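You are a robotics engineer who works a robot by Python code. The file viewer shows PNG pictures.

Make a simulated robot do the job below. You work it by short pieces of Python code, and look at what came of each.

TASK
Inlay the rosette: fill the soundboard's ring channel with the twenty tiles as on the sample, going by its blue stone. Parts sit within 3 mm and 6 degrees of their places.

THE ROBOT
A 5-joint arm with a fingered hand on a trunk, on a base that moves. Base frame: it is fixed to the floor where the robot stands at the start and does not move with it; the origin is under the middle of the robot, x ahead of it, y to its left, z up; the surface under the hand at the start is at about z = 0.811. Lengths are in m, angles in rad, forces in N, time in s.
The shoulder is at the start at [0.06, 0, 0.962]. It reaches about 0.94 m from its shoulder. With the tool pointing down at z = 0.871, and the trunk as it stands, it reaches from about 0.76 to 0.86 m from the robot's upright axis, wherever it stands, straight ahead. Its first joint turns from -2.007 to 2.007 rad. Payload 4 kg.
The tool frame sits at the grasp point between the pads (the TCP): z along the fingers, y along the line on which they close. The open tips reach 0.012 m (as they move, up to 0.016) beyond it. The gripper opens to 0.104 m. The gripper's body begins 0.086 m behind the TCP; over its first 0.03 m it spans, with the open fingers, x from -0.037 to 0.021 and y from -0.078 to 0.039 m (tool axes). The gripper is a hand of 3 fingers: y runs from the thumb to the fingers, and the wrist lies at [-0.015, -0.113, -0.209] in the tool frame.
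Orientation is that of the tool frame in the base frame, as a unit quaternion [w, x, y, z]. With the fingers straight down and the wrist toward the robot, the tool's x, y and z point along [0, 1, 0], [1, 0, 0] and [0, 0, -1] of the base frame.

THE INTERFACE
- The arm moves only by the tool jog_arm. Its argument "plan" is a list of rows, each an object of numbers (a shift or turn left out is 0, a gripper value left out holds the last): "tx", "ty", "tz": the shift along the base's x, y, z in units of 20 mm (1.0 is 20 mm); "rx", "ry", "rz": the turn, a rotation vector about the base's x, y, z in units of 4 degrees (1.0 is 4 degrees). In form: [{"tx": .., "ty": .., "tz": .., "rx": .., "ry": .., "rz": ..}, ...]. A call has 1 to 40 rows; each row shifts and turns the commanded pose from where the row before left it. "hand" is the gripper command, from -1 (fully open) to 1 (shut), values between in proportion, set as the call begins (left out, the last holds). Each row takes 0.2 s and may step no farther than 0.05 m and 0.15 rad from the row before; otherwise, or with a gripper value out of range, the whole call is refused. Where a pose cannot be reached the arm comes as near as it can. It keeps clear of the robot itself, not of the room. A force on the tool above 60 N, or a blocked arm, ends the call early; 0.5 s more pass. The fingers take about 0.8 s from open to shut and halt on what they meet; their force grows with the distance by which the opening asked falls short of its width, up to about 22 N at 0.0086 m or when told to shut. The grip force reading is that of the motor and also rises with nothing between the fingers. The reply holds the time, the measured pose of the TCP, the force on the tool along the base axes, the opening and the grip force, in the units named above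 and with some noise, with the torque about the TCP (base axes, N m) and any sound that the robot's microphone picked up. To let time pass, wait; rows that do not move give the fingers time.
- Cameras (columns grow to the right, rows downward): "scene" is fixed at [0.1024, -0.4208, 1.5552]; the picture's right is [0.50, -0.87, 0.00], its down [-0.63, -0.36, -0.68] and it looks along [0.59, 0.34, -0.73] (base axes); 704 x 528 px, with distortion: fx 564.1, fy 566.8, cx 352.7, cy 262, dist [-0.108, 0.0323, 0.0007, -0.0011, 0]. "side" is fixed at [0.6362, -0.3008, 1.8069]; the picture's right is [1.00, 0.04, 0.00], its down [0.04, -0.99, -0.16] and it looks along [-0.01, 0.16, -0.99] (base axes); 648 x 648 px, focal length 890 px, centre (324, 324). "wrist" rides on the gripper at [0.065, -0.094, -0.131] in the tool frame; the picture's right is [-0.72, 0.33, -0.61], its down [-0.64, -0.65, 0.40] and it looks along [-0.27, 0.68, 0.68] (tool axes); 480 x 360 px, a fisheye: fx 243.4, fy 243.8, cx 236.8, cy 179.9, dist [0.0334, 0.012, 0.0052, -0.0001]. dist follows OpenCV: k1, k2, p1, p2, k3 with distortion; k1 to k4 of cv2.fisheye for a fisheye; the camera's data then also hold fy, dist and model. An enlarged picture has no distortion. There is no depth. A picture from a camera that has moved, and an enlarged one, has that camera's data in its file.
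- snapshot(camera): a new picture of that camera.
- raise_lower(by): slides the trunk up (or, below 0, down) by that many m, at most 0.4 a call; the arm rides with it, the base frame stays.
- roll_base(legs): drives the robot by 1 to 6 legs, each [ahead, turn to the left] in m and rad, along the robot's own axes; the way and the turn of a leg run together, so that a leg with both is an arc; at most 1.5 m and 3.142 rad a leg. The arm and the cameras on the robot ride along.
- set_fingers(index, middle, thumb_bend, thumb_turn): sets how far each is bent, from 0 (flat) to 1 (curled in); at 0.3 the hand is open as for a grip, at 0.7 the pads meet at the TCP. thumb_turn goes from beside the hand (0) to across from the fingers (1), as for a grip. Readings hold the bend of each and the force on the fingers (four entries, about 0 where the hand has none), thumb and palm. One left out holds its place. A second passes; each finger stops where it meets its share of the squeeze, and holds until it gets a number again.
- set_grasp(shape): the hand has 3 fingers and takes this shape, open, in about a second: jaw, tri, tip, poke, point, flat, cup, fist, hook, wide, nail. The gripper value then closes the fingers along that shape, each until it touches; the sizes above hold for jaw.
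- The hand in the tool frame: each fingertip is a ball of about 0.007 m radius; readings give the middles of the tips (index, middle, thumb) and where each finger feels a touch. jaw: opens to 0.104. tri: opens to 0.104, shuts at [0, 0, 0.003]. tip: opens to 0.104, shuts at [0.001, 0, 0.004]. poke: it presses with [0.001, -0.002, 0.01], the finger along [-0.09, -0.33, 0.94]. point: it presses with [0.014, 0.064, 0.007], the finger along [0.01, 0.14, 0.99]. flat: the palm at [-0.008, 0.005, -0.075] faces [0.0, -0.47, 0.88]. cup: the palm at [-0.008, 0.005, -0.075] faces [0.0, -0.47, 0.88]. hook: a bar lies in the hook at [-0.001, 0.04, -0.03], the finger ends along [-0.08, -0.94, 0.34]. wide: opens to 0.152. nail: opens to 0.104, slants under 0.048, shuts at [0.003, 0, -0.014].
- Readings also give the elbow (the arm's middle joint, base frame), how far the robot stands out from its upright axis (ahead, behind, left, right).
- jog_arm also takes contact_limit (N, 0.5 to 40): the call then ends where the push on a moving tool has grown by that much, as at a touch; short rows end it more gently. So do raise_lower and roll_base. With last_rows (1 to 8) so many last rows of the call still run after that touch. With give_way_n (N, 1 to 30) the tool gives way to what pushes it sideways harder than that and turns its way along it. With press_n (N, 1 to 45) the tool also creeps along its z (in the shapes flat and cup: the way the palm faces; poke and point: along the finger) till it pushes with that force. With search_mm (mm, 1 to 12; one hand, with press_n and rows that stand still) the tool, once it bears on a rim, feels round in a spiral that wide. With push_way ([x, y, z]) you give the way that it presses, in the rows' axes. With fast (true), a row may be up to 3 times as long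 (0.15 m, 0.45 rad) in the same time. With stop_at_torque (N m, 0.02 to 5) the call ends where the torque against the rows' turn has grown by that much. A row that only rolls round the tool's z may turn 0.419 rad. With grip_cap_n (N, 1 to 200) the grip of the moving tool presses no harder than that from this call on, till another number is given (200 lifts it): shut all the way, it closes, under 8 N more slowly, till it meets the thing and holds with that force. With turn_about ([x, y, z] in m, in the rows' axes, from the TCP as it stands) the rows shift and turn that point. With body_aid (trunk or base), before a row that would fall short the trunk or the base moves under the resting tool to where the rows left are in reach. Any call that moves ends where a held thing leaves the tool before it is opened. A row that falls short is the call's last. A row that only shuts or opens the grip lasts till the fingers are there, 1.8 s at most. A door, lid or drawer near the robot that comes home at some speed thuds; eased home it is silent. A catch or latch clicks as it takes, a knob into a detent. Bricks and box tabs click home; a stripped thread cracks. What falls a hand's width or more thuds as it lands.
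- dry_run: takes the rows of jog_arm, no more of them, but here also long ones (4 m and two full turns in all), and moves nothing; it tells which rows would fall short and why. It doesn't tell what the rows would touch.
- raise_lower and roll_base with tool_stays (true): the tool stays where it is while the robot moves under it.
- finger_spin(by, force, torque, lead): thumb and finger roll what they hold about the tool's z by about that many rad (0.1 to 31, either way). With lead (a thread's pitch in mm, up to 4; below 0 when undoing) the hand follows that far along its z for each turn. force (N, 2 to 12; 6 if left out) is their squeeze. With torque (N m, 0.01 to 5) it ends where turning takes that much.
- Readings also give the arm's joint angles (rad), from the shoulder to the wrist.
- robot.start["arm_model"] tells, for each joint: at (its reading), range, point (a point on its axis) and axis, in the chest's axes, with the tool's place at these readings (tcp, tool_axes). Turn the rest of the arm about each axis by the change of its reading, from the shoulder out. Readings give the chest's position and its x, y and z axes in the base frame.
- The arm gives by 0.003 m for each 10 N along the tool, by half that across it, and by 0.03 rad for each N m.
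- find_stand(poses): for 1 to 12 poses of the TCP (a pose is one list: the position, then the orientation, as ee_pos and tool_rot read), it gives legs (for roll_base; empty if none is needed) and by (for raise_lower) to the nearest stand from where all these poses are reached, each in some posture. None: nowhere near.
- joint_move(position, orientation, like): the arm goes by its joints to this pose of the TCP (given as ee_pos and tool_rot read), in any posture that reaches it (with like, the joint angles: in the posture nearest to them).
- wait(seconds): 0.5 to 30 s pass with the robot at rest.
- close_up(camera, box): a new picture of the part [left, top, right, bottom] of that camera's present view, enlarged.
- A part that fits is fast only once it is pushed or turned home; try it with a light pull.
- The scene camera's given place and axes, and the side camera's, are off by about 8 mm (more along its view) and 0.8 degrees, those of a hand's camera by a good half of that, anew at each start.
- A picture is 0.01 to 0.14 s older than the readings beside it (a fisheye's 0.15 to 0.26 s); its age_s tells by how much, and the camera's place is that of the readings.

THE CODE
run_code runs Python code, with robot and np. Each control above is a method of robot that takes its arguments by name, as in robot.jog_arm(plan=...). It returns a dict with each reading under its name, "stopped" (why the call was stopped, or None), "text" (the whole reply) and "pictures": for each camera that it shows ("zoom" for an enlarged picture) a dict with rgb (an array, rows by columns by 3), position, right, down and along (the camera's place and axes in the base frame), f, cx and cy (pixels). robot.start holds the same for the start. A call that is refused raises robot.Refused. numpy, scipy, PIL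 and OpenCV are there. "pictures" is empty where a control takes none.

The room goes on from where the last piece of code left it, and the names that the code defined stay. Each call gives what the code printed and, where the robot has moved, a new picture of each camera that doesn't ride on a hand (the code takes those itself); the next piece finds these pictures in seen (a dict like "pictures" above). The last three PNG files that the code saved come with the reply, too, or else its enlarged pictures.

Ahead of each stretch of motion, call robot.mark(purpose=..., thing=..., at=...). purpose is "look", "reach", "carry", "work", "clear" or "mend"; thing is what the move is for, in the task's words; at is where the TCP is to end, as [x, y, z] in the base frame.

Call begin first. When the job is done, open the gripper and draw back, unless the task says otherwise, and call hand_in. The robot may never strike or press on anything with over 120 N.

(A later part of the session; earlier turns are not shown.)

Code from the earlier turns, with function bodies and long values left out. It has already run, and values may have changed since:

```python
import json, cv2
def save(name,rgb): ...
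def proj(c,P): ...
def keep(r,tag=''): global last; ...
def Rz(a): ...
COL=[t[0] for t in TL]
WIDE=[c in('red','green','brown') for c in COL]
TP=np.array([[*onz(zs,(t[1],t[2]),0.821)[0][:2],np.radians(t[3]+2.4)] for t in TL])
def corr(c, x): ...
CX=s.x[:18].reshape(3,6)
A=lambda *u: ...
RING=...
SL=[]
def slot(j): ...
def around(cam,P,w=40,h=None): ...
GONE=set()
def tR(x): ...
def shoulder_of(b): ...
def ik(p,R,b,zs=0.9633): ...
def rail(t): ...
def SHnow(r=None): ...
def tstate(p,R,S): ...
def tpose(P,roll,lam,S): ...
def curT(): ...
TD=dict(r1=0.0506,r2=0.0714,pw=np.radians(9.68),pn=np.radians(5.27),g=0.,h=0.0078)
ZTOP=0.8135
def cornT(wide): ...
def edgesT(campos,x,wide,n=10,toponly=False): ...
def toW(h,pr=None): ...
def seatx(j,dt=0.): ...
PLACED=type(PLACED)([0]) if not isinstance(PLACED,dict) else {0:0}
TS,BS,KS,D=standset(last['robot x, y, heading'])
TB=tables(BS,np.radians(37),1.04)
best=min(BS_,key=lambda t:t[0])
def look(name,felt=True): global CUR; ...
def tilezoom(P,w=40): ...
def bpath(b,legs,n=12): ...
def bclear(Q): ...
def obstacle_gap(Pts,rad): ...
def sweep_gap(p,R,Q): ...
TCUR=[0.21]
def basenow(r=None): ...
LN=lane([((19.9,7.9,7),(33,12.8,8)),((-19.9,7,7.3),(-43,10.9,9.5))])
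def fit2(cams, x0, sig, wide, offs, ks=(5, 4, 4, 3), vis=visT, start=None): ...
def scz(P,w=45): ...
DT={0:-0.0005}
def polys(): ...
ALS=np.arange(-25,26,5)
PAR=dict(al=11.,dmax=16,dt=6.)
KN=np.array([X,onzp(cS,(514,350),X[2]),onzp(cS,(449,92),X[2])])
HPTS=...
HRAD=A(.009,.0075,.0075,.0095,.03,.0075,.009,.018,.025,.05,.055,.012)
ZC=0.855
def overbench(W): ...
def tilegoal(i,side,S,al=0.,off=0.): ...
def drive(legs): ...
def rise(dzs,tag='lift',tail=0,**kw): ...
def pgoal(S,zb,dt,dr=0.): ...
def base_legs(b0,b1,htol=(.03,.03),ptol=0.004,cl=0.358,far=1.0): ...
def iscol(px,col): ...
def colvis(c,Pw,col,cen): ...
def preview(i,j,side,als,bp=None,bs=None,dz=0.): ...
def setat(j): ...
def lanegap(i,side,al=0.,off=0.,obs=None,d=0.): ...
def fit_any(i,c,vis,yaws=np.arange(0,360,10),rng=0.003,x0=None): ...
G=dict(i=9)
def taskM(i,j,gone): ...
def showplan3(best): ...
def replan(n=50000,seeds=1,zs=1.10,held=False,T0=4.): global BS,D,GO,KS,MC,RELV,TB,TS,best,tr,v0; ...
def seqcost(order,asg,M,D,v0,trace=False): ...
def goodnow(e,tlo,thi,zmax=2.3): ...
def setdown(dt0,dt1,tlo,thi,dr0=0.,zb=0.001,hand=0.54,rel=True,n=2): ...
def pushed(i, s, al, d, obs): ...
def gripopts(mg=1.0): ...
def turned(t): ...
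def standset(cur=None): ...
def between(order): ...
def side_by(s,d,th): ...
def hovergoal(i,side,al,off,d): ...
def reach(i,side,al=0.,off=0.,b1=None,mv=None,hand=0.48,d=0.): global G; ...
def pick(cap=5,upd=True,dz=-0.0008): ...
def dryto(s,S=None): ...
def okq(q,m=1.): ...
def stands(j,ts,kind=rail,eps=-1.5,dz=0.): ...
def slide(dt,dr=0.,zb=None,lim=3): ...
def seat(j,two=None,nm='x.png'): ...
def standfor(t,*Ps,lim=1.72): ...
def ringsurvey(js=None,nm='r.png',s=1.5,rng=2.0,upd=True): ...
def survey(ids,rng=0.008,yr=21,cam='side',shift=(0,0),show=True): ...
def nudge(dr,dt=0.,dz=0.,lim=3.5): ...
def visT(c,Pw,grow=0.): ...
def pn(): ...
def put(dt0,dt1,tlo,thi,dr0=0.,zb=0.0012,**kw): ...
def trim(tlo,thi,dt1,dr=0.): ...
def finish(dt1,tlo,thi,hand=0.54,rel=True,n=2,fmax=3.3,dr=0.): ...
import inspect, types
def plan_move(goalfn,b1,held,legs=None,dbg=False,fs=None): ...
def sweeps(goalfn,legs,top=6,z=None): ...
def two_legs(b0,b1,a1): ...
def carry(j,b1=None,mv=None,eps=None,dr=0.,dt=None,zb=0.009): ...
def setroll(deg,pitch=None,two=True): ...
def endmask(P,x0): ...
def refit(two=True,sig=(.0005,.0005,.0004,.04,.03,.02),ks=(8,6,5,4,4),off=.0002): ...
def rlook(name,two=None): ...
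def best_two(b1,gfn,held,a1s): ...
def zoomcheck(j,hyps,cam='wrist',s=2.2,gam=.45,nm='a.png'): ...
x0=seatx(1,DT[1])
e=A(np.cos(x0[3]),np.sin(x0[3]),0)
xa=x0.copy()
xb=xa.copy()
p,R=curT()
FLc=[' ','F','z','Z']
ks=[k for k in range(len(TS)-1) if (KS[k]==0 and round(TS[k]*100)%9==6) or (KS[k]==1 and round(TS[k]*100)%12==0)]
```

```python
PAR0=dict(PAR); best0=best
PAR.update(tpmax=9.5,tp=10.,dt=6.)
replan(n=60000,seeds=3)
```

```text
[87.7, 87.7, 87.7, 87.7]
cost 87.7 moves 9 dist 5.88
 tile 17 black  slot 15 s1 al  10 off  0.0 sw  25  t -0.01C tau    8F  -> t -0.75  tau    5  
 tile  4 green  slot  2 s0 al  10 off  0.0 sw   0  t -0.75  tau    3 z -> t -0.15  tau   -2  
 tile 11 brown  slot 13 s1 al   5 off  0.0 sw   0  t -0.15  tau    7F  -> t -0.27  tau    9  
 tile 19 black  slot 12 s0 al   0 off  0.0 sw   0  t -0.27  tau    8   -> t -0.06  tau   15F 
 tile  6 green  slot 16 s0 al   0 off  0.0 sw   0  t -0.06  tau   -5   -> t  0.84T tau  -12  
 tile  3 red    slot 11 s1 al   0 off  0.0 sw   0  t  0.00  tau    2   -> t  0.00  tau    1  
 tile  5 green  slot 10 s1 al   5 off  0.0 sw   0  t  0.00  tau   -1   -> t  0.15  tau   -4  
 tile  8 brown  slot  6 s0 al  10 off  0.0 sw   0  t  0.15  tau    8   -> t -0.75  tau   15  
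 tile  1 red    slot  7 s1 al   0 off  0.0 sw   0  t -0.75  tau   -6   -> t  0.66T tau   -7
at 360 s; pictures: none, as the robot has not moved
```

```python
obs=polys()
for al in (5,8,10):
    preview(17,15,1,(al,),None,rail(-0.75))
    print('   direct',{k:round(g,1) for k,g in lanegap(17,1,np.radians(al),0,obs).items() if g<5})
    for d in (.008,.012,.016,.02,.025,-.012,-.02): print('    d',d,{k:round(g,1) for k,g in lanegap(17,1,np.radians(al),0,obs,d).items() if g<5},pushed(17,1,np.radians(al),d,obs))
print(LN.round(4))
def lanepic(i,side,al,ds,nm='a.png',off=0.):
    P=np.r_[TP[i][:2],ZTOP]; c=corr(around('side',P,80),CX[0]); im=cv2.resize((255*(c['rgb']/255.)**.7).astype(np.uint8),None,fx=1.4,fy=1.4); a=TP[i][2]+np.radians(al); u=A(np.cos(a),np.sin(a)); v=A(-np.sin(TP[i][2]),np.cos(TP[i][2]))
    sc=np.linalg.norm(proj(c,P+[.01,0,0])[0]-proj(c,P)[0])*140
    for d,col in zip(ds,((255,0,0),(255,255,0),(0,255,255))):
        for l,r_ in LN: q=proj(c,np.r_[TP[i][:2]+l*u*(1-2*side)+off*v+d*A(-u[1],u[0]),ZTOP])[0]*1.4; cv2.circle(im,(int(q[0]),int(q[1])),int(r_*sc),col,1)
    save(nm,im)
lanepic(17,1,10,(0,.025))
```

```text
al 5 tau  12.4 ok [-1.65, 1.29, 0.76, 1.79, -2.8, 0.67] tau   3.1 ok [-1.56, 0.84, 1.6, 0.02, 0.09, 0.54] {5: -15.1, 6: -0.2}
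   direct {5: -15.1, 6: -0.2}
    d 0.008 {5: -7.2, 6: 1.2} ({5: np.float64(0.016), 6: np.float64(0.002)}, set())
    d 0.012 {5: -3.2, 6: 1.9} ({5: np.float64(0.016), 6: np.float64(0.002)}, set())
    d 0.016 {5: 0.8, 6: 2.7} ({5: np.float64(0.016), 6: np.float64(0.002)}, set())
    d 0.02 {5: 4.8, 6: 4.8} ({5: np.float64(0.016), 6: np.float64(0.002)}, set())
    d 0.025 {1: 3.7} ({5: np.float64(0.016), 6: np.float64(0.002)}, set())
    d -0.012 {5: -12.6, 6: -2.0} ({5: np.float64(0.026000000000000002), 6: np.float64(0.016)}, {1})
    d -0.02 {5: -5.6, 6: 3.6} ({5: np.float64(0.026000000000000002), 6: np.float64(0.016)}, {1})
al 8 tau   9.7 ok [-1.65, 1.27, 0.8, 1.77, -2.87, 0.67] tau   0.8 ok [-1.57, 0.84, 1.6, 0.03, 0.03, 0.54] {5: -13.2, 6: -0.5}
   direct {5: -13.2, 6: -0.5}
    d 0.008 {5: -5.5, 6: 0.5} ({5: np.float64(0.014), 6: np.float64(0.004)}, set())
    d 0.012 {5: -1.5, 6: 1.0} ({5: np.float64(0.014), 6: np.float64(0.004)}, set())
    d 0.016 {5: 2.5, 6: 1.5} ({5: np.float64(0.014), 6: np.float64(0.004)}, set())
    d 0.02 {6: 2.9} ({5: np.float64(0.014), 6: np.float64(0.004)}, set())
    d 0.025 {1: 4.7} ({5: np.float64(0.014), 6: np.float64(0.004)}, set())
    d -0.012 {5: -14.1, 6: -0.7} ({5: np.float64(0.028), 6: np.float64(0.014)}, {1})
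    d -0.02 {5: -7.1} ({5: np.float64(0.028), 6: np.float64(0.014)}, {1})
al 10 tau   7.9 ok [-1.65, 1.25, 0.82, 1.75, -2.92, 0.67] tau  -0.7 ok [-1.57, 0.84, 1.6, 0.03, -0.01, 0.54] {5: -11.9, 6: -0.6}
   direct {5: -11.9, 6: -0.6}
    d 0.008 {5: -4.3, 6: 0.1} ({5: np.float64(0.014), 6: np.float64(0.008)}, set())
    d 0.012 {5: -0.4, 6: 0.4} ({5: np.float64(0.014), 6: np.float64(0.008)}, set())
    d 0.016 {5: 3.6, 6: 0.8} ({5: np.float64(0.014), 6: np.float64(0.008)}, set())
    d 0.02 {6: 1.8} ({5: np.float64(0.014), 6: np.float64(0.008)}, set())
    d 0.025 {6: 5.0} ({5: np.float64(0.014), 6: np.float64(0.008)}, set())
    d -0.012 {5: -15.4, 6: 0.3} ({5: np.float64(0.03), 6: np.float64(0.012)}, {1})
    d -0.02 {5: -8.1} ({5: np.float64(0.03), 6: np.float64(0.012)}, {1})
[[ 0.0199  0.007 ]
 [ 0.0215  0.0071]
 [ 0.0232  0.0072]
 [ 0.0248  0.0072]
 [ 0.0264  0.0071]
 [ 0.0281  0.007 ]
 [ 0.0297  0.0069]
 [ 0.0314  0.0067]
 [ 0.033   0.0064]
 [-0.0199  0.0073]
 [-0.0228  0.0076]
 [-0.0257  0.0078]
 [-0.0286  0.0081]
 [-0.0314  0.0083]
 [-0.0343  0.0086]
 [-0.0372  0.0087]
 [-0.0401  0.0089]
 [-0.043   0.009 ]]
at 360 s; pictures: a.png
```

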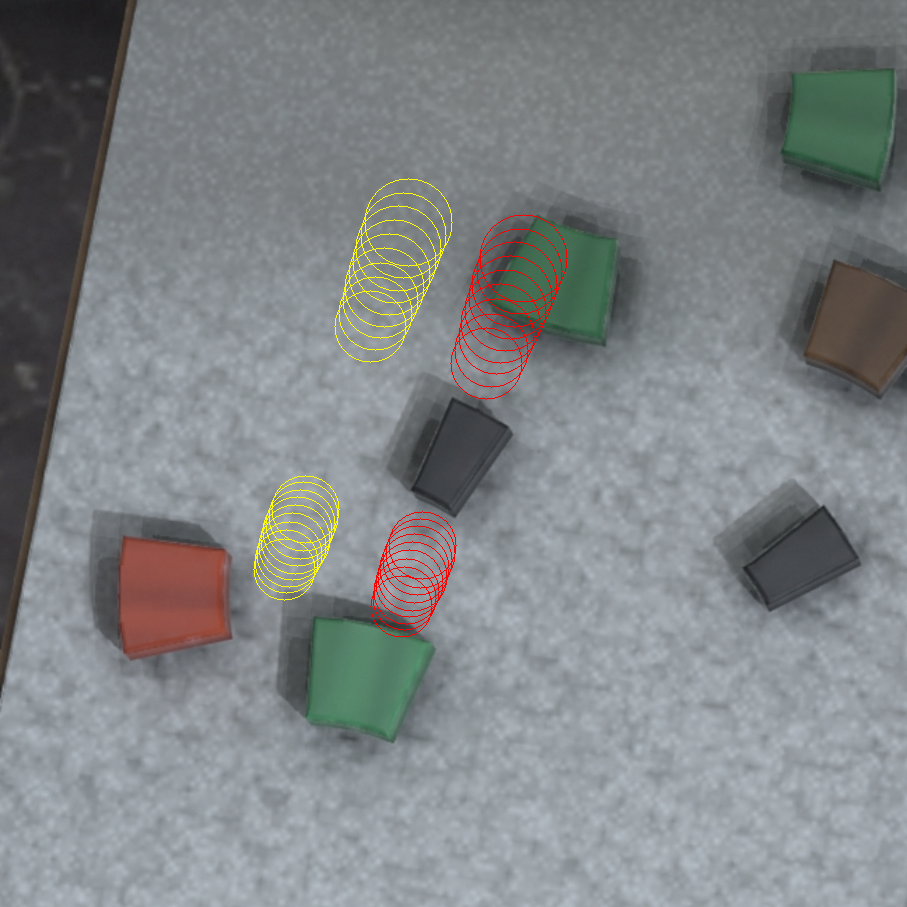

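```python
reach(17,1,al=10,d=0.022,hand=0.48)
print(last['joint angles'],last['chest position'])
```

```text
travel rows 36 gap 0.051 floor 0.006
travel t 367.4 rows 38 F [-0.1, 0.7, -0.1] ff [0.0, 0.0, 0.0] w 0.0269  
   hover17 fit (294, 0.38) dx [-0.6 -1.7  0.5  2.3 -0.3  0.9] reading-located [ 0.1  2.8 -0.7]
   tile 17 moved [0.06 0.22] -0.5 [58] [68]
   pin err along 2.33 across -21.24 z 18.44 [-0.08  0.09]
   tau 7.9 lanes {6: 2.8} ik [-1.65  1.25  0.82  1.75 -2.92  0.67 -0.  ]
[-1.686, 1.222, 0.0, 0.826, 0.0, 1.775, -2.92] [0.3468, -0.6012, 1.0681]
at 367 s; pictures: scene, side, a.png
```

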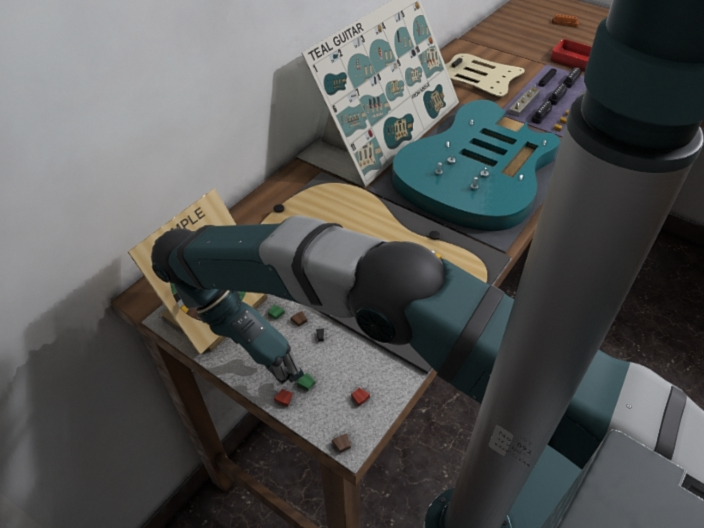

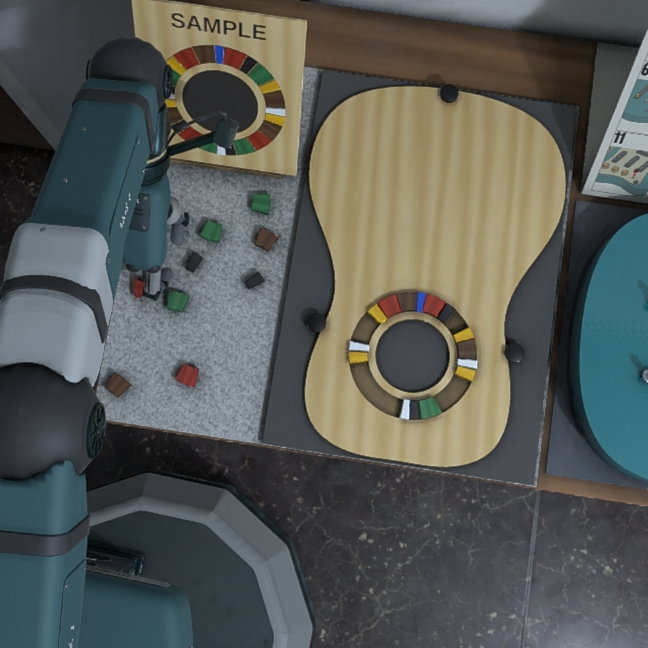

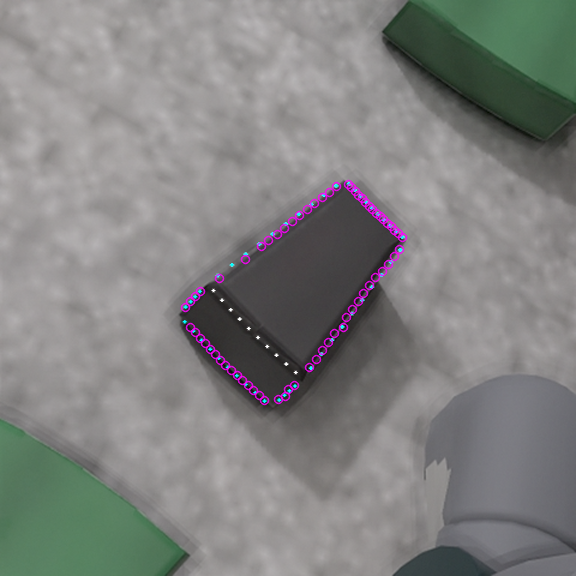

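```python
S=SHnow(); pg,Rg=tpose(*tilegoal(17,1,S,G['al'],0)[0],S); g=obstacle_gap(pg+HPTS@Rg.T,HRAD); print('gap to sample',g)
ringsurvey(upd=False)
assert g>0.02
setat(15); pick()
```

```text
gap to sample 0.04034401298190871
tan 0:+0.0 1:+0.6 3:+0.7 4:-0.4 5:-0.9 8:-0.0 9:-0.1 14:+1.5 17:-1.9 18:-1.4 19:-0.9
down and in t 369.8 rows 9 F [0.0, -0.9, -1.0] ff [0.1, 0.0, 0.1] w 0.0269  
press t 370.5 rows 3 F [0.8, 0.4, 4.4] ff [0.0, 0.0, 3.9] w 0.0265  
   mot 0.0 I [1.7, 20.5, -14.0] T [2.2, -21.4, -15.7] touch [None, None, [-1.7, -23.7, -8.1]]
   down17 fit (178, 0.44) dx [ 1.2 -2.2 -0.6  4.2 -1.1  1.4] reading-located [ 0.9  3.2 -0.9]
   pin err along 0.19 across 0.18 z -1.23 [ 0.49 -0.23]
shut t 372.3 rows 3 F [-0.7, 1.8, 4.6] ff [5.4, 0.0, 9.1] w 0.0168  
   mot 4.8 I [2.6, 14.5, -13.2] T [2.9, -17.3, -14.8] touch [[2.5, 9.3, -12.3], None, [-0.5, -13.7, -11.1]]
   shut17 fit (173, 0.4) dx [-0.6 -0.2 -0.6  2.7 -1.   1.1] reading-located [ 1.1  2.9 -0.5]
   on felt ([1.05, -1.95, -16.57], [12.6, 1.5, -173.7]) [9, 33, 21] [36]
lift t 373.6 rows 6 F [-0.6, -0.1, -0.4] ff [3.3, 0.0, 3.4] w 0.0173  
   mot 3.5 I [2.6, 14.5, -13.2] T [2.7, -18.2, -14.5] touch [[3.3, 9.7, -12.9], None, [2.4, -12.5, -15.4]]
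   lift17 fit (215, 0.35) dx [-1.9 -1.3  0.   3.6 -2.7  1.5] reading-located [ 1.2  2.1 -1.4]
   held ([1.38, -2.12, -15.92], [12.4, 2.7, -172.7]) [37] [37]
at 374 s; pictures: scene, side, r.png, y.png
```

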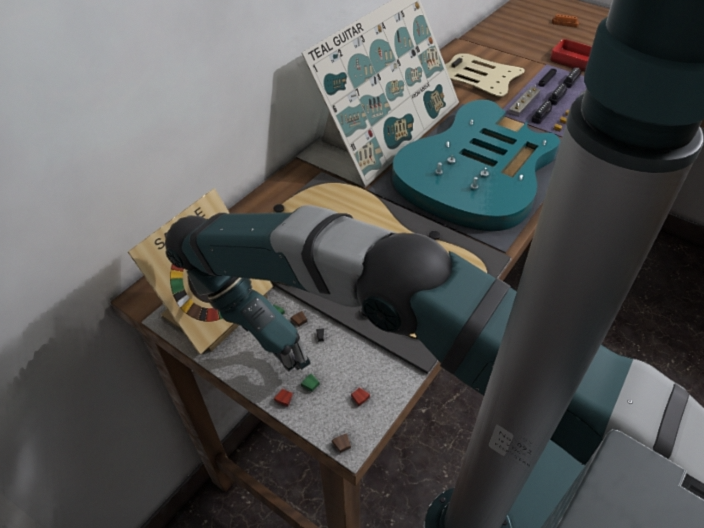

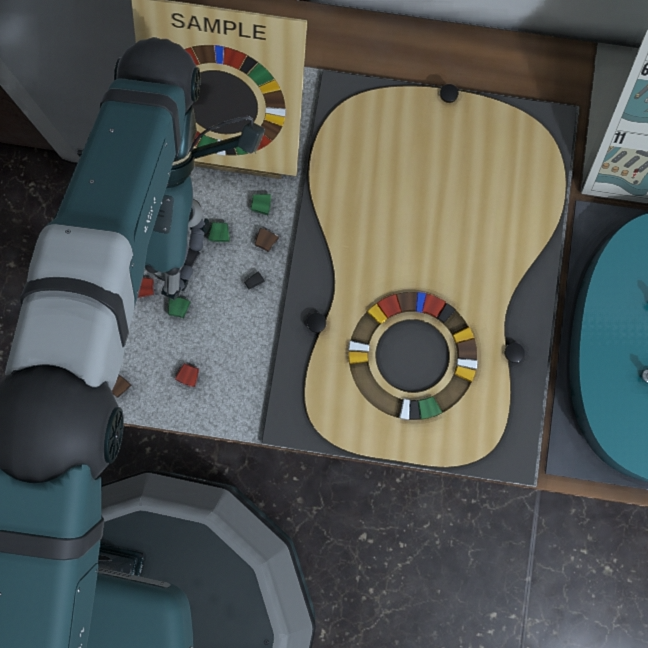

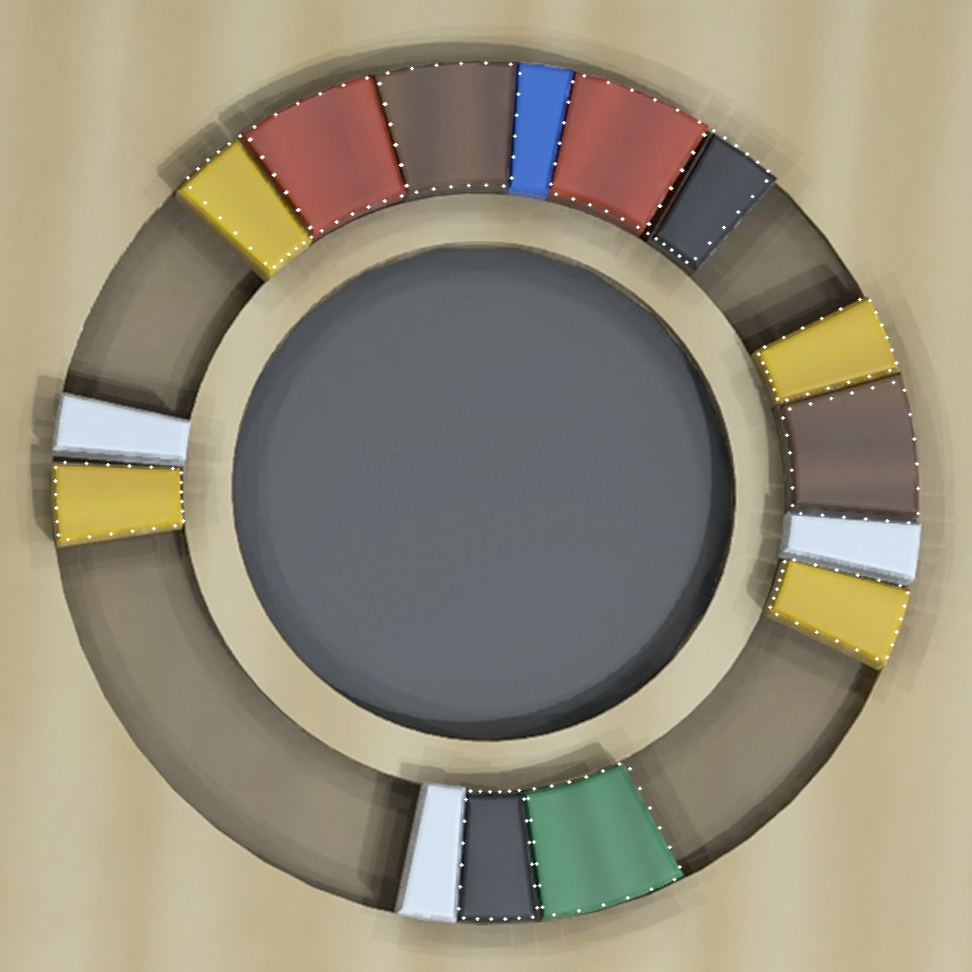

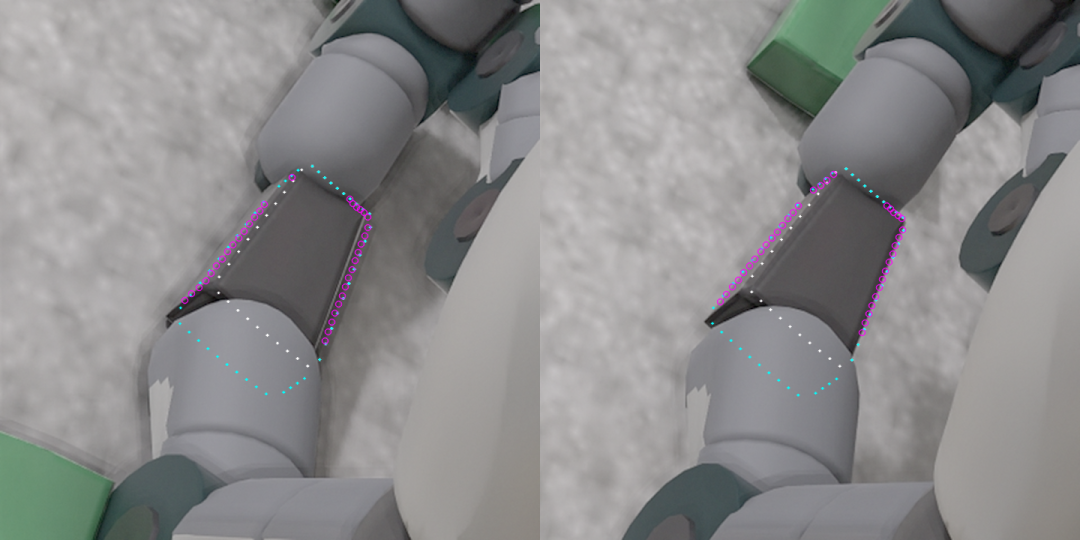

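```python
print('KN',KN if np.size(KN)<20 else type(KN))
stands(15,(-0.78,-0.75,-0.72,-0.69,-0.66),rail,eps=1.5)
c1=corr(around('side',A(0.617,-0.135,0.825),30),CX[0]); c2=corr(around('scene',A(0.617,-0.135,0.825),30),CX[1]); save('a.png',np.hstack([cv2.resize(c['rgb'],(600,600)) for c in (c1,c2)])); print(c1['rgb'].shape,c2['rgb'].shape)
print(len(HPTS), HPTS[np.argsort(-HPTS[:,2])[:24]].round(4).tolist(), np.round(HRAD[np.argsort(-HPTS[:,2])[:24]],4))
```

```text
KN [[ 0.6189 -0.1381  0.8226]
 [ 0.8392 -0.1577  0.8226]
 [ 0.7577  0.1459  0.8226]]
t -0.78 tau -0.3 roll 8.5 ok [-1.52  0.86  1.55  0.11 -0.    0.55]
t -0.75 tau 1.6 roll 6.7 ok [-1.57  0.85  1.56  0.11  0.05  0.55]
t -0.72 tau 3.4 roll 4.9 ok [-1.61  0.86  1.56  0.11  0.11  0.55]
t -0.69 tau 5.3 roll 3.0 ok [-1.65  0.86  1.55  0.1   0.16  0.55]
t -0.66 tau 7.2 roll 1.1 ok [-1.7   0.87  1.54  0.1   0.22  0.55]
(648, 648, 3) (525, 704, 3)
12 [[0.001, -0.003, -0.016], [0.002, 0.021, -0.0165], [0.001, 0.034, -0.018], [0.002, -0.021, -0.018], [0.001, -0.045, -0.0216], [0.002, 0.049, -0.035], [-0.01, 0.026, -0.035], [0.0, -0.048, -0.058], [0.008, 0.04, -0.08], [0.065, -0.094, -0.131], [-0.015, -0.06, -0.14], [-0.0155, -0.1134, -0.2092]] [0.009  0.0075 0.0075 0.0075 0.009  0.0095 0.012  0.018  0.03   0.025  0.05   0.055 ]
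at 374 s; pictures: a.png
```

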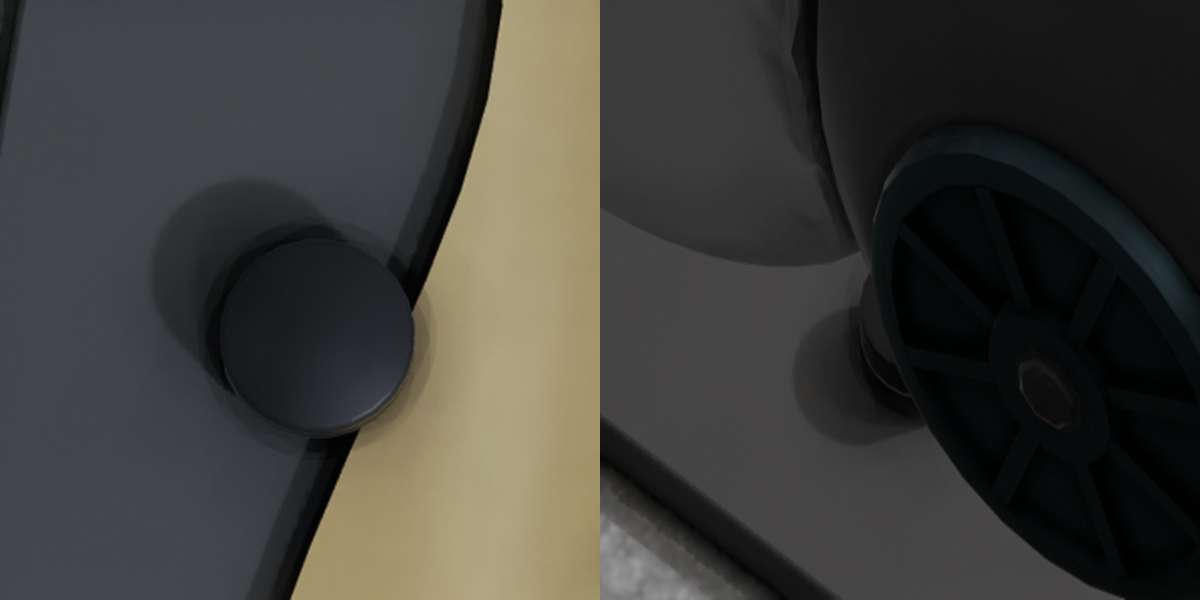

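```python
for t in (-0.76,-0.73,-0.70):
    for dz in (0,-0.07,0.07):
        print(t,dz); preview(4,2,0,(5,10,15),rail(t),rail(-0.15),dz=dz)
b1=rail(-0.735); G['j']=15; G['eps']=np.radians(1.0); gfn=lambda S:pgoal(S,0.009,-0.002,0.0002)
lg=base_legs(basenow(),b1,far=0.42); print(lg); mv=plan_move(gfn,None,True,legs=lg)
```

```text
-0.76 0
al 5 tau   5.5 NO [-1.81, 0.66, 2.06, -0.27, 0.16, 0.42] tau  -3.1 ok [-1.22, 0.99, 1.3, 0.18, -0.08, 0.6] {'mat': 2.8}
al 10 tau   1.7 NO [-1.81, 0.66, 2.06, -0.25, 0.05, 0.42] tau  -6.9 ok [-1.22, 0.98, 1.31, 0.17, -0.19, 0.6] {'mat': 3.2}
al 15 tau  -2.0 NO [-1.82, 0.66, 2.05, -0.25, -0.05, 0.42] tau -10.8 ok [-1.23, 0.98, 1.31, 0.15, -0.29, 0.6] {'mat': 3.9}
-0.76 -0.07
al 5 tau   5.5 NO [-1.81, 0.49, 2.08, -0.11, 0.16, 0.42] tau  -3.1 ok [-1.22, 0.86, 1.31, 0.29, -0.08, 0.6] {'mat': 2.8}
al 10 tau   1.7 NO [-1.81, 0.49, 2.07, -0.09, 0.05, 0.42] tau  -6.9 ok [-1.22, 0.86, 1.32, 0.28, -0.19, 0.59] {'mat': 3.2}
al 15 tau  -2.0 NO [-1.82, 0.49, 2.07, -0.09, -0.05, 0.42] tau -10.8 ok [-1.23, 0.86, 1.32, 0.27, -0.29, 0.59] {'mat': 3.9}
-0.76 0.07
al 5 tau   5.5 NO [-1.81, 0.86, 2.0, -0.4, 0.16, 0.44] tau  -3.1 ok [-1.22, 1.13, 1.25, 0.09, -0.08, 0.61] {'mat': 2.8}
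al 10 tau   1.7 NO [-1.81, 0.85, 2.0, -0.38, 0.05, 0.44] tau  -6.9 ok [-1.22, 1.13, 1.25, 0.08, -0.19, 0.61] {'mat': 3.2}
al 15 tau  -2.0 NO [-1.82, 0.85, 1.99, -0.38, -0.05, 0.44] tau -10.8 ok [-1.23, 1.13, 1.26, 0.06, -0.29, 0.6] {'mat': 3.9}
-0.73 0
al 5 tau   7.9 NO [-1.86, 0.68, 2.04, -0.26, 0.22, 0.43] tau  -3.1 ok [-1.22, 0.99, 1.3, 0.18, -0.08, 0.6] {'mat': 2.8}
al 10 tau   4.0 NO [-1.86, 0.68, 2.03, -0.24, 0.12, 0.43] tau  -6.9 ok [-1.22, 0.98, 1.31, 0.17, -0.19, 0.6] {'mat': 3.2}
al 15 tau   0.3 NO [-1.87, 0.68, 2.02, -0.23, 0.01, 0.43] tau -10.8 ok [-1.23, 0.98, 1.31, 0.15, -0.29, 0.6] {'mat': 3.9}
-0.73 -0.07
al 5 tau   7.9 NO [-1.86, 0.5, 2.06, -0.11, 0.22, 0.42] tau  -3.1 ok [-1.22, 0.86, 1.31, 0.29, -0.08, 0.6] {'mat': 2.8}
al 10 tau   4.0 NO [-1.86, 0.51, 2.05, -0.09, 0.12, 0.43] tau  -6.9 ok [-1.22, 0.86, 1.32, 0.28, -0.19, 0.59] {'mat': 3.2}
al 15 tau   0.3 NO [-1.87, 0.51, 2.04, -0.07, 0.01, 0.43] tau -10.8 ok [-1.23, 0.86, 1.32, 0.27, -0.29, 0.59] {'mat': 3.9}
-0.73 0.07
al 5 tau   7.9 NO [-1.86, 0.87, 1.98, -0.39, 0.22, 0.44] tau  -3.1 ok [-1.22, 1.13, 1.25, 0.09, -0.08, 0.61] {'mat': 2.8}
al 10 tau   4.0 NO [-1.86, 0.86, 1.97, -0.37, 0.12, 0.45] tau  -6.9 ok [-1.22, 1.13, 1.25, 0.08, -0.19, 0.61] {'mat': 3.2}
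al 15 tau   0.3 NO [-1.87, 0.86, 1.96, -0.36, 0.01, 0.45] tau -10.8 ok [-1.23, 1.13, 1.26, 0.06, -0.29, 0.6] {'mat': 3.9}
-0.7 0
al 5 tau  10.3 NO [-1.91, 0.7, 2.01, -0.26, 0.29, 0.44] tau  -3.1 ok [-1.22, 0.99, 1.3, 0.18, -0.08, 0.6] {'mat': 2.8}
al 10 tau   6.3 NO [-1.91, 0.69, 2.0, -0.23, 0.18, 0.44] tau  -6.9 ok [-1.22, 0.98, 1.31, 0.17, -0.19, 0.6] {'mat': 3.2}
al 15 tau   2.5 NO [-1.92, 0.69, 1.99, -0.21, 0.08, 0.44] tau -10.8 ok [-1.23, 0.98, 1.31, 0.15, -0.29, 0.6] {'mat': 3.9}
-0.7 -0.07
al 5 tau  10.3 NO [-1.91, 0.52, 2.03, -0.11, 0.29, 0.43] tau  -3.1 ok [-1.22, 0.86, 1.31, 0.29, -0.08, 0.6] {'mat': 2.8}
al 10 tau   6.3 NO [-1.91, 0.52, 2.02, -0.08, 0.18, 0.43] tau  -6.9 ok [-1.22, 0.86, 1.32, 0.28, -0.19, 0.59] {'mat': 3.2}
al 15 tau   2.5 NO [-1.92, 0.53, 2.0, -0.06, 0.08, 0.44] tau -10.8 ok [-1.23, 0.86, 1.32, 0.27, -0.29, 0.59] {'mat': 3.9}
-0.7 0.07
al 5 tau  10.3 NO [-1.91, 0.88, 1.95, -0.38, 0.29, 0.45] tau  -3.1 ok [-1.22, 1.13, 1.25, 0.09, -0.08, 0.61] {'mat': 2.8}
al 10 tau   6.3 NO [-1.91, 0.88, 1.94, -0.36, 0.18, 0.45] tau  -6.9 ok [-1.22, 1.13, 1.25, 0.08, -0.19, 0.61] {'mat': 3.2}
al 15 tau   2.5 NO [-1.92, 0.88, 1.93, -0.34, 0.08, 0.46] tau -10.8 ok [-1.23, 1.13, 1.26, 0.06, -0.29, 0.6] {'mat': 3.9}
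[[-0.0258  0.0156]
 [-0.4439 -1.2841]
 [-0.2432 -0.213 ]]
legs [[-0.026, 0.016], [-0.444, -1.284], [-0.243, -0.213]] end [ 0.021 -0.061 -1.642] arm before 0.00 after 0.11 gap 0.069 over bench 0.006 from [ 0.47 -0.08] to [ 0.55 -0.14] roll [ 2.91  2.91 -0.13] rows 3 34 ik [-1.57  0.84  1.56  0.1   0.13  0.55  0.  ]
at 374 s; pictures: none, as the robot has not moved
```

```python
b1=standfor(-0.745,TP[4],slot(15),lim=1.70); print(b1); preview(4,2,0,(5,10),b1,rail(-0.15))
o=best_two(b1,gfn,True,(-0.15,-0.25,-0.35,-0.45,-0.55))
lg=base_legs(basenow(),b1,far=0.42); print(lg); mv=plan_move(gfn,None,True,legs=lg)
```

```text
[ 0.0255 -0.0475 -1.4938]
al 5 tau   6.8 ok [-1.66, 0.66, 2.09, -0.29, 0.2, 0.41] tau  -3.1 ok [-1.22, 0.99, 1.3, 0.18, -0.08, 0.6] {'mat': 2.8}
al 10 tau   3.1 ok [-1.66, 0.65, 2.08, -0.27, 0.09, 0.42] tau  -6.9 ok [-1.22, 0.98, 1.31, 0.17, -0.19, 0.6] {'mat': 3.2}
a1 -0.15 clear 0.28 0.365 0.373 [[-0.15, -0.72], [-0.527, -0.613]] too near
a1 -0.25 clear 0.29 0.365 0.373 [[-0.25, -0.906], [-0.436, -0.427]] too near
a1 -0.35 clear 0.304 0.365 0.373 [[-0.35, -1.09], [-0.345, -0.243]] too near
a1 -0.45 clear 0.322 0.365 0.373 [[-0.45, -1.271], [-0.255, -0.062]] too near
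a1 -0.55 clear 0.333 0.365 0.373 [[-0.55, -1.45], [-0.164, 0.117]] too near
[[-0.0258  0.0157]
 [-0.4952 -1.4324]
 [-0.2014  0.0536]]
legs [[-0.026, 0.016], [-0.495, -1.432], [-0.201, 0.054]] end [ 0.022 -0.052 -1.524] arm before 0.00 after 0.13 gap 0.069 over bench -0.023 from [ 0.47 -0.08] to [ 0.56 -0.07] roll [ 2.91  2.91 -0.11] rows 3 35 ik [-1.43  0.82  1.6   0.09  0.11  0.54  0.  ]
at 374 s; pictures: none, as the robot has not moved
```

```python
OBW=[3.]
s_=inspect.getsource(plan_move).replace("3*max(0,.03-ob)","OBW[0]*max(0,.03-ob)"); PM_SRC=s_; exec(s_)
OBW[0]=12
mv=plan_move(gfn,None,True,legs=lg,dbg=True)
Q=bpath(basenow(),lg,6); pc,Rc=tpose(*mv[1],SHnow()); W=sweep_gap(pc,Rc,Q)[1]; print(W[:,:2].round(2).tolist(), overbench(W).round(3))
```

```text
0.93 [ 0.45 -0.07  0.86] 2.91 0.069 -0.001 0.059 0.047
legs [[-0.026, 0.016], [-0.495, -1.432], [-0.201, 0.054]] end [ 0.022 -0.052 -1.524] arm before 0.02 after 0.15 gap 0.069 over bench -0.001 from [ 0.45 -0.07] to [ 0.56 -0.05] roll [ 2.91  2.91 -0.11] rows 3 35 ik [-1.43  0.82  1.6   0.09  0.11  0.54  0.  ]
[[0.45, -0.07], [0.45, -0.07], [0.44, -0.07], [0.43, -0.07], [0.43, -0.07], [0.42, -0.07], [0.42, -0.07], [0.46, -0.09], [0.5, -0.11], [0.53, -0.15], [0.55, -0.19], [0.56, -0.23], [0.56, -0.28], [0.56, -0.24], [0.56, -0.2], [0.56, -0.16], [0.56, -0.12], [0.56, -0.08], [0.56, -0.05]] [ 0.062  0.056  0.05   0.045  0.039  0.033  0.028  0.072  0.112  0.125  0.087  0.044 -0.001  0.037  0.075  0.113  0.151  0.17   0.165]
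at 374 s; pictures: none, as the robot has not moved
```

```python
robot.mark(purpose='carry',thing='black tile',at=G['at'])
p,R=curT(); dz=ZC-tstate(p,R,SHnow())[0][2]
lA=np.array([[-0.026,0.016],[-0.27,-0.781]]); g,W=sweep_gap(p+[0,0,dz],R,bpath(basenow(),lA,8)); print('gap',g,'over bench',overbench(W).min(),'dz',dz, bclear(bpath(basenow(),lA,8))[0].round(3))
assert g>0.05 and overbench(W).min()>0.03
rise([dz*a for a in(.15,.3,.35,.2)]); drive(lA)
lg=base_legs(basenow(),b1,far=0.42); print(lg); mv=plan_move(gfn,None,True,legs=lg,dbg=True)
```

```text
gap 0.06898258182760758 over bench 0.04948430541154046 dz 0.01988227077792759 [0.347 0.347 0.346 0.346 0.346 0.346 0.346 0.346 0.346 0.346 0.346 0.346 0.346 0.346 0.346 0.346 0.346]
lift t 374.7 rows 4 F [0.6, 0.8, -0.5] ff [3.3, 0.0, 3.3] w 0.0173  
drive 2.9 s [ 0.0952 -0.4622 -0.9291] off [ 0.4  1.  -0.2] ff [3.1, 3.2] 
[[-0.2166 -0.634 ]
 [-0.2089  0.0393]]
0.81 [ 0.64 -0.09  0.86] -0.11 0.076 0.009 0.072 0.083
legs [[-0.217, -0.634], [-0.209, 0.039]] end [ 0.022 -0.052 -1.524] arm before 0.12 after 0.11 gap 0.076 over bench 0.009 from [ 0.64 -0.08] to [ 0.68 -0.04] roll [ 2.92 -0.11 -0.11] rows 33 5 ik [-1.43  0.83  1.6   0.09  0.11  0.54  0.  ]
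at 378 s; pictures: scene, side
```

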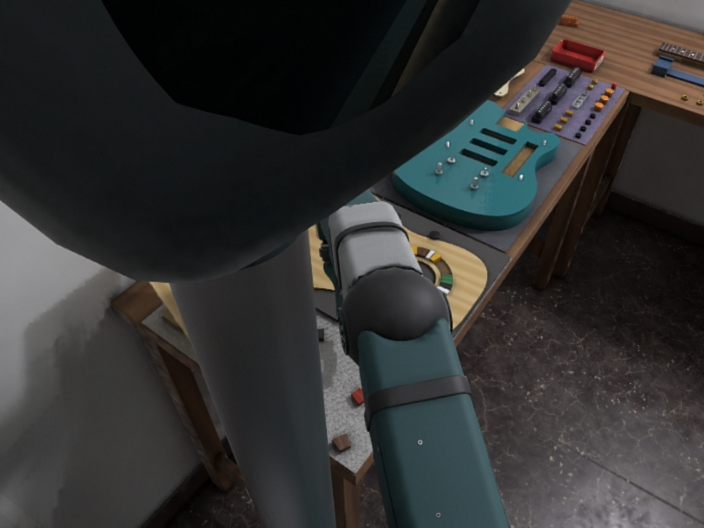

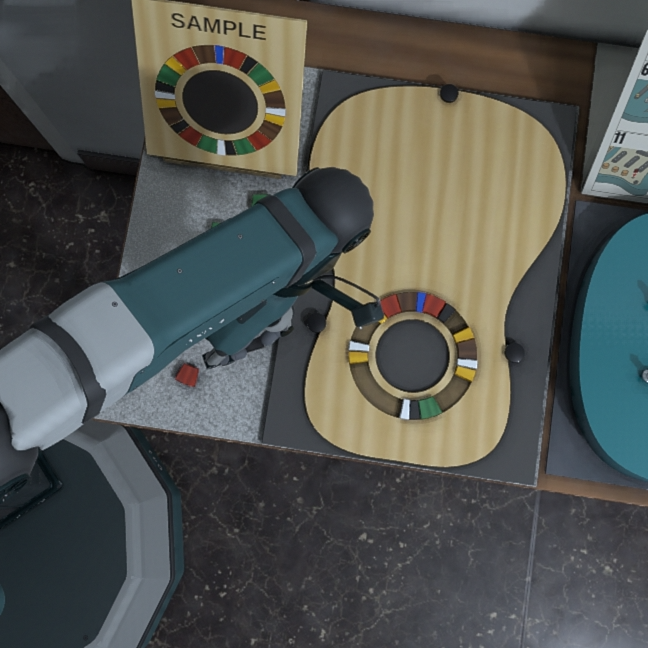

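```python
def scan_arm(goalfn,legs,rs,angs,f=1):
    b0=basenow(); S0_=SHnow(); p,R=curT(); s0=tstate(p,R,S0_); Q=bpath(b0,legs,12); S1=shoulder_of(Q[-1]); S1[2]=S0_[2]; sT=goalfn(S1); o={}
    for r_ in rs:
        line=[]
        for an in angs:
            a=r_*A(np.cos(np.radians(an)),np.sin(np.radians(an))); sC=(np.r_[b0[:2]+Rz(b0[2])[:2,:2]@a,ZC],s0[1]+(sT[1]-s0[1])*f,s0[2]+(sT[2]-s0[2])*f); pc,Rc=tpose(*sC,S0_)
            g,W=sweep_gap(pc,Rc,Q); o[(round(r_,2),an)]=(legs,sC); line.append('%d: g%.3f b%.3f %s'%(an,g,overbench(W).min(),'' if okq(ik(pc,Rc,b0,S0_[2]),.4) else 'NO'))
        print('r',round(r_,2),*line)
    return o
oo=scan_arm(gfn,lg,(.55,.6,.65,.7),(87,89,91,93))
```

```text
r 0.55 87: g0.087 b-0.009  89: g0.070 b0.010  91: g0.053 b0.029  93: g0.036 b0.048 
r 0.6 87: g0.084 b-0.006  89: g0.067 b0.015  91: g0.049 b0.035  93: g0.032 b0.056 
r 0.65 87: g0.085 b-0.004  89: g0.069 b0.019  91: g0.052 b0.042  93: g0.035 b0.064 
r 0.7 87: g0.083 b-0.001  89: g0.065 b0.024  91: g0.047 b0.048  93: g0.029 b0.072
at 378 s; pictures: none, as the robot has not moved
```

```python
oo=scan_arm(gfn,lg,(.65,),(90,)); G['two']=True
carry(15,b1,oo[(0.65,90)],eps=1.0,dt=-0.0022,dr=0.0002); TCUR[0]=-0.745
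```

```text
r 0.65 90: g0.060 b0.030 
   swing rows 33 gap 0.066 floor 0.010
swing t 384.6 rows 33 F [-0.5, 0.0, 0.3] ff [3.0, 0.1, 3.1] w 0.017  
drive 3.8 s [ 0.0252 -0.0465 -1.5389] off [ 4.   4.7 -0.9] ff [3.1, 3.0] 
   travel rows 5 gap 0.073 floor 0.009
travel t 389.9 rows 7 F [0.1, 0.3, 0.1] ff [3.1, 0.1, 3.1] w 0.017  
   mot 3.1 I [2.6, 14.5, -13.2] T [2.7, -18.2, -14.5] touch [[2.9, 9.7, -14.3], None, [2.0, -12.0, -15.2]]
   hover15 fit (62, 0.21) dx [-0.3 -0.   1.1  1.  -1.3 -0.3] reading-located [-0.6 -0.  -1.5]
   held ([1.56, -2.1, -15.88], [12.7, 3.6, -174.1]) {'inl': 42, 'n': [36, 8], 'off': [[-0.03, 0.04]], 'bias': [-1.2, 0.2], 'sd': [0.22, 0.14, 0.21, 0.33, 0.77, 0.83]}
    {'rad': 0.22, 'tan': -3.52, 'yaw': 2.7, 'roll': 4.7, 'pitch': -3.4, 'z': [10.0, 8.7, 7.9, 9.0]}
   spots [  -1.19    0.01 9000.  ] ik [-1.44  0.83  1.6   0.07  0.09  0.54  0.  ]
at 390 s; pictures: scene, side, x.png
```

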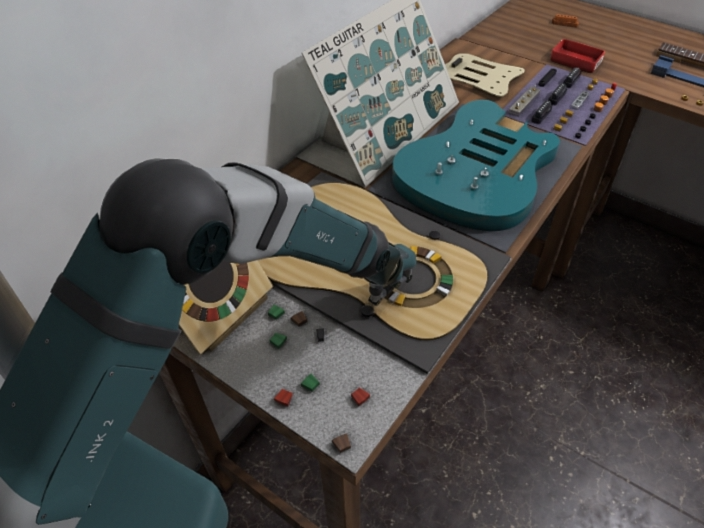

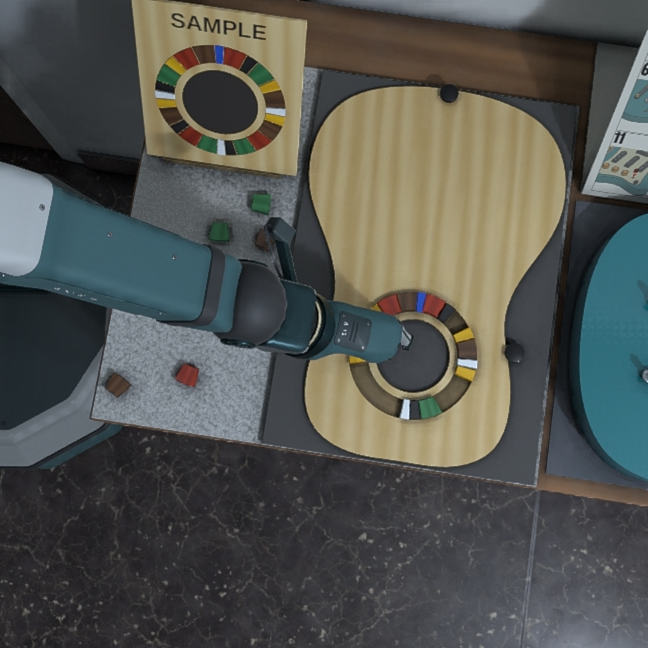

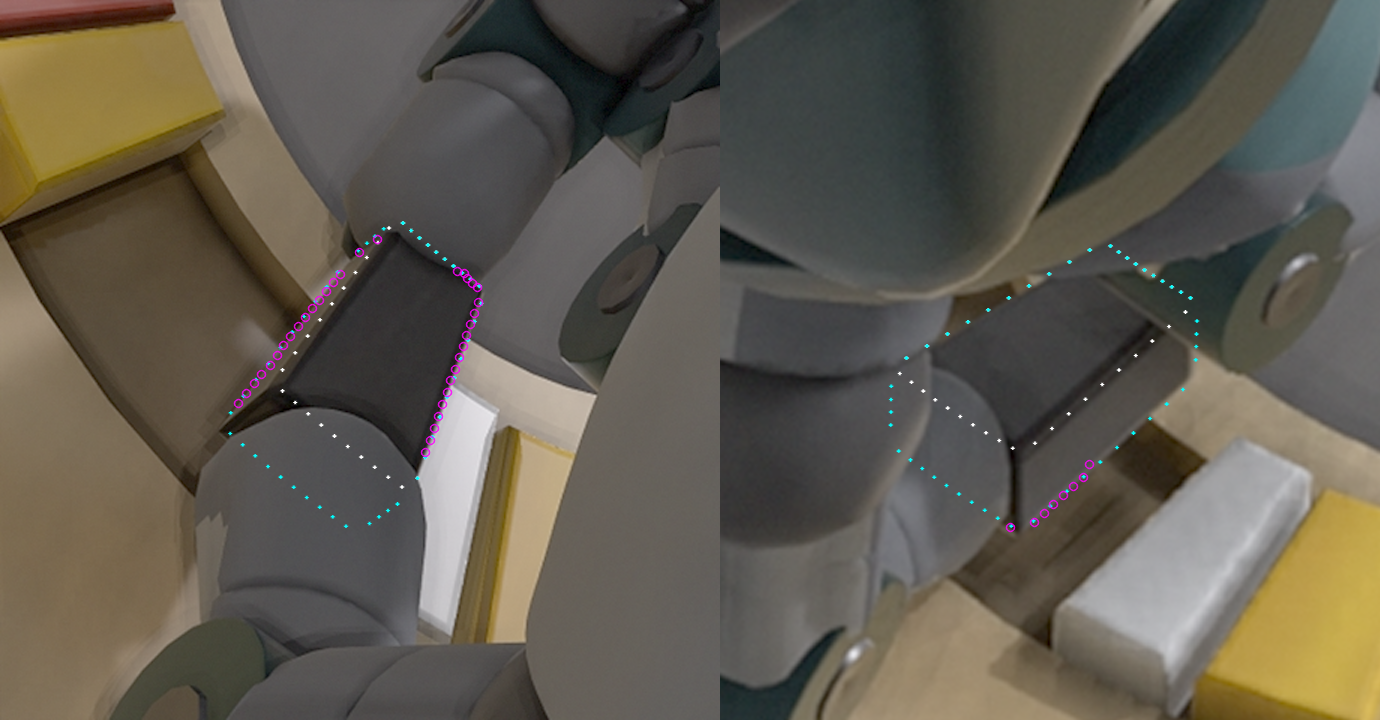

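```python
x0=toW(G['H']); cw=tilezoom(x0[:3]-[0,0,.003],w=28); cs=scz(x0[:3]-[0,0,.003],w=14)
def bright(c,gam,s): return cv2.resize((255*np.clip(c['rgb']/255.*1.3,0,1)**gam).astype(np.uint8),None,fx=s,fy=s,interpolation=cv2.INTER_CUBIC)
print(cw['rgb'].shape,cs['rgb'].shape,cs['f'])
cs=scz(x0[:3]-[0,0,.003]); u=(proj(cs,x0[:3]-[0,0,.003])[0]*5).astype(int); print(u)
save('a.png',bright(cw,.5,2.4)); save('b.png',bright(cs,.5,5)[u[1]-400:u[1]+400,u[0]-400:u[0]+400]); U0=u-400
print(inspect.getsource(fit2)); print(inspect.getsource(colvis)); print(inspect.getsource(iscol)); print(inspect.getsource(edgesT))
```

```text
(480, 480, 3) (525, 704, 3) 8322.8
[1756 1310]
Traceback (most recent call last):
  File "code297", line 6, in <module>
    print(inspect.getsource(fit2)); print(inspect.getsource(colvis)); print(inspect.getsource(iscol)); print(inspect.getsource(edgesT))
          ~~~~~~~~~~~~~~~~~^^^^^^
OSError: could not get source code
at 390 s; pictures: a.png, b.png
```

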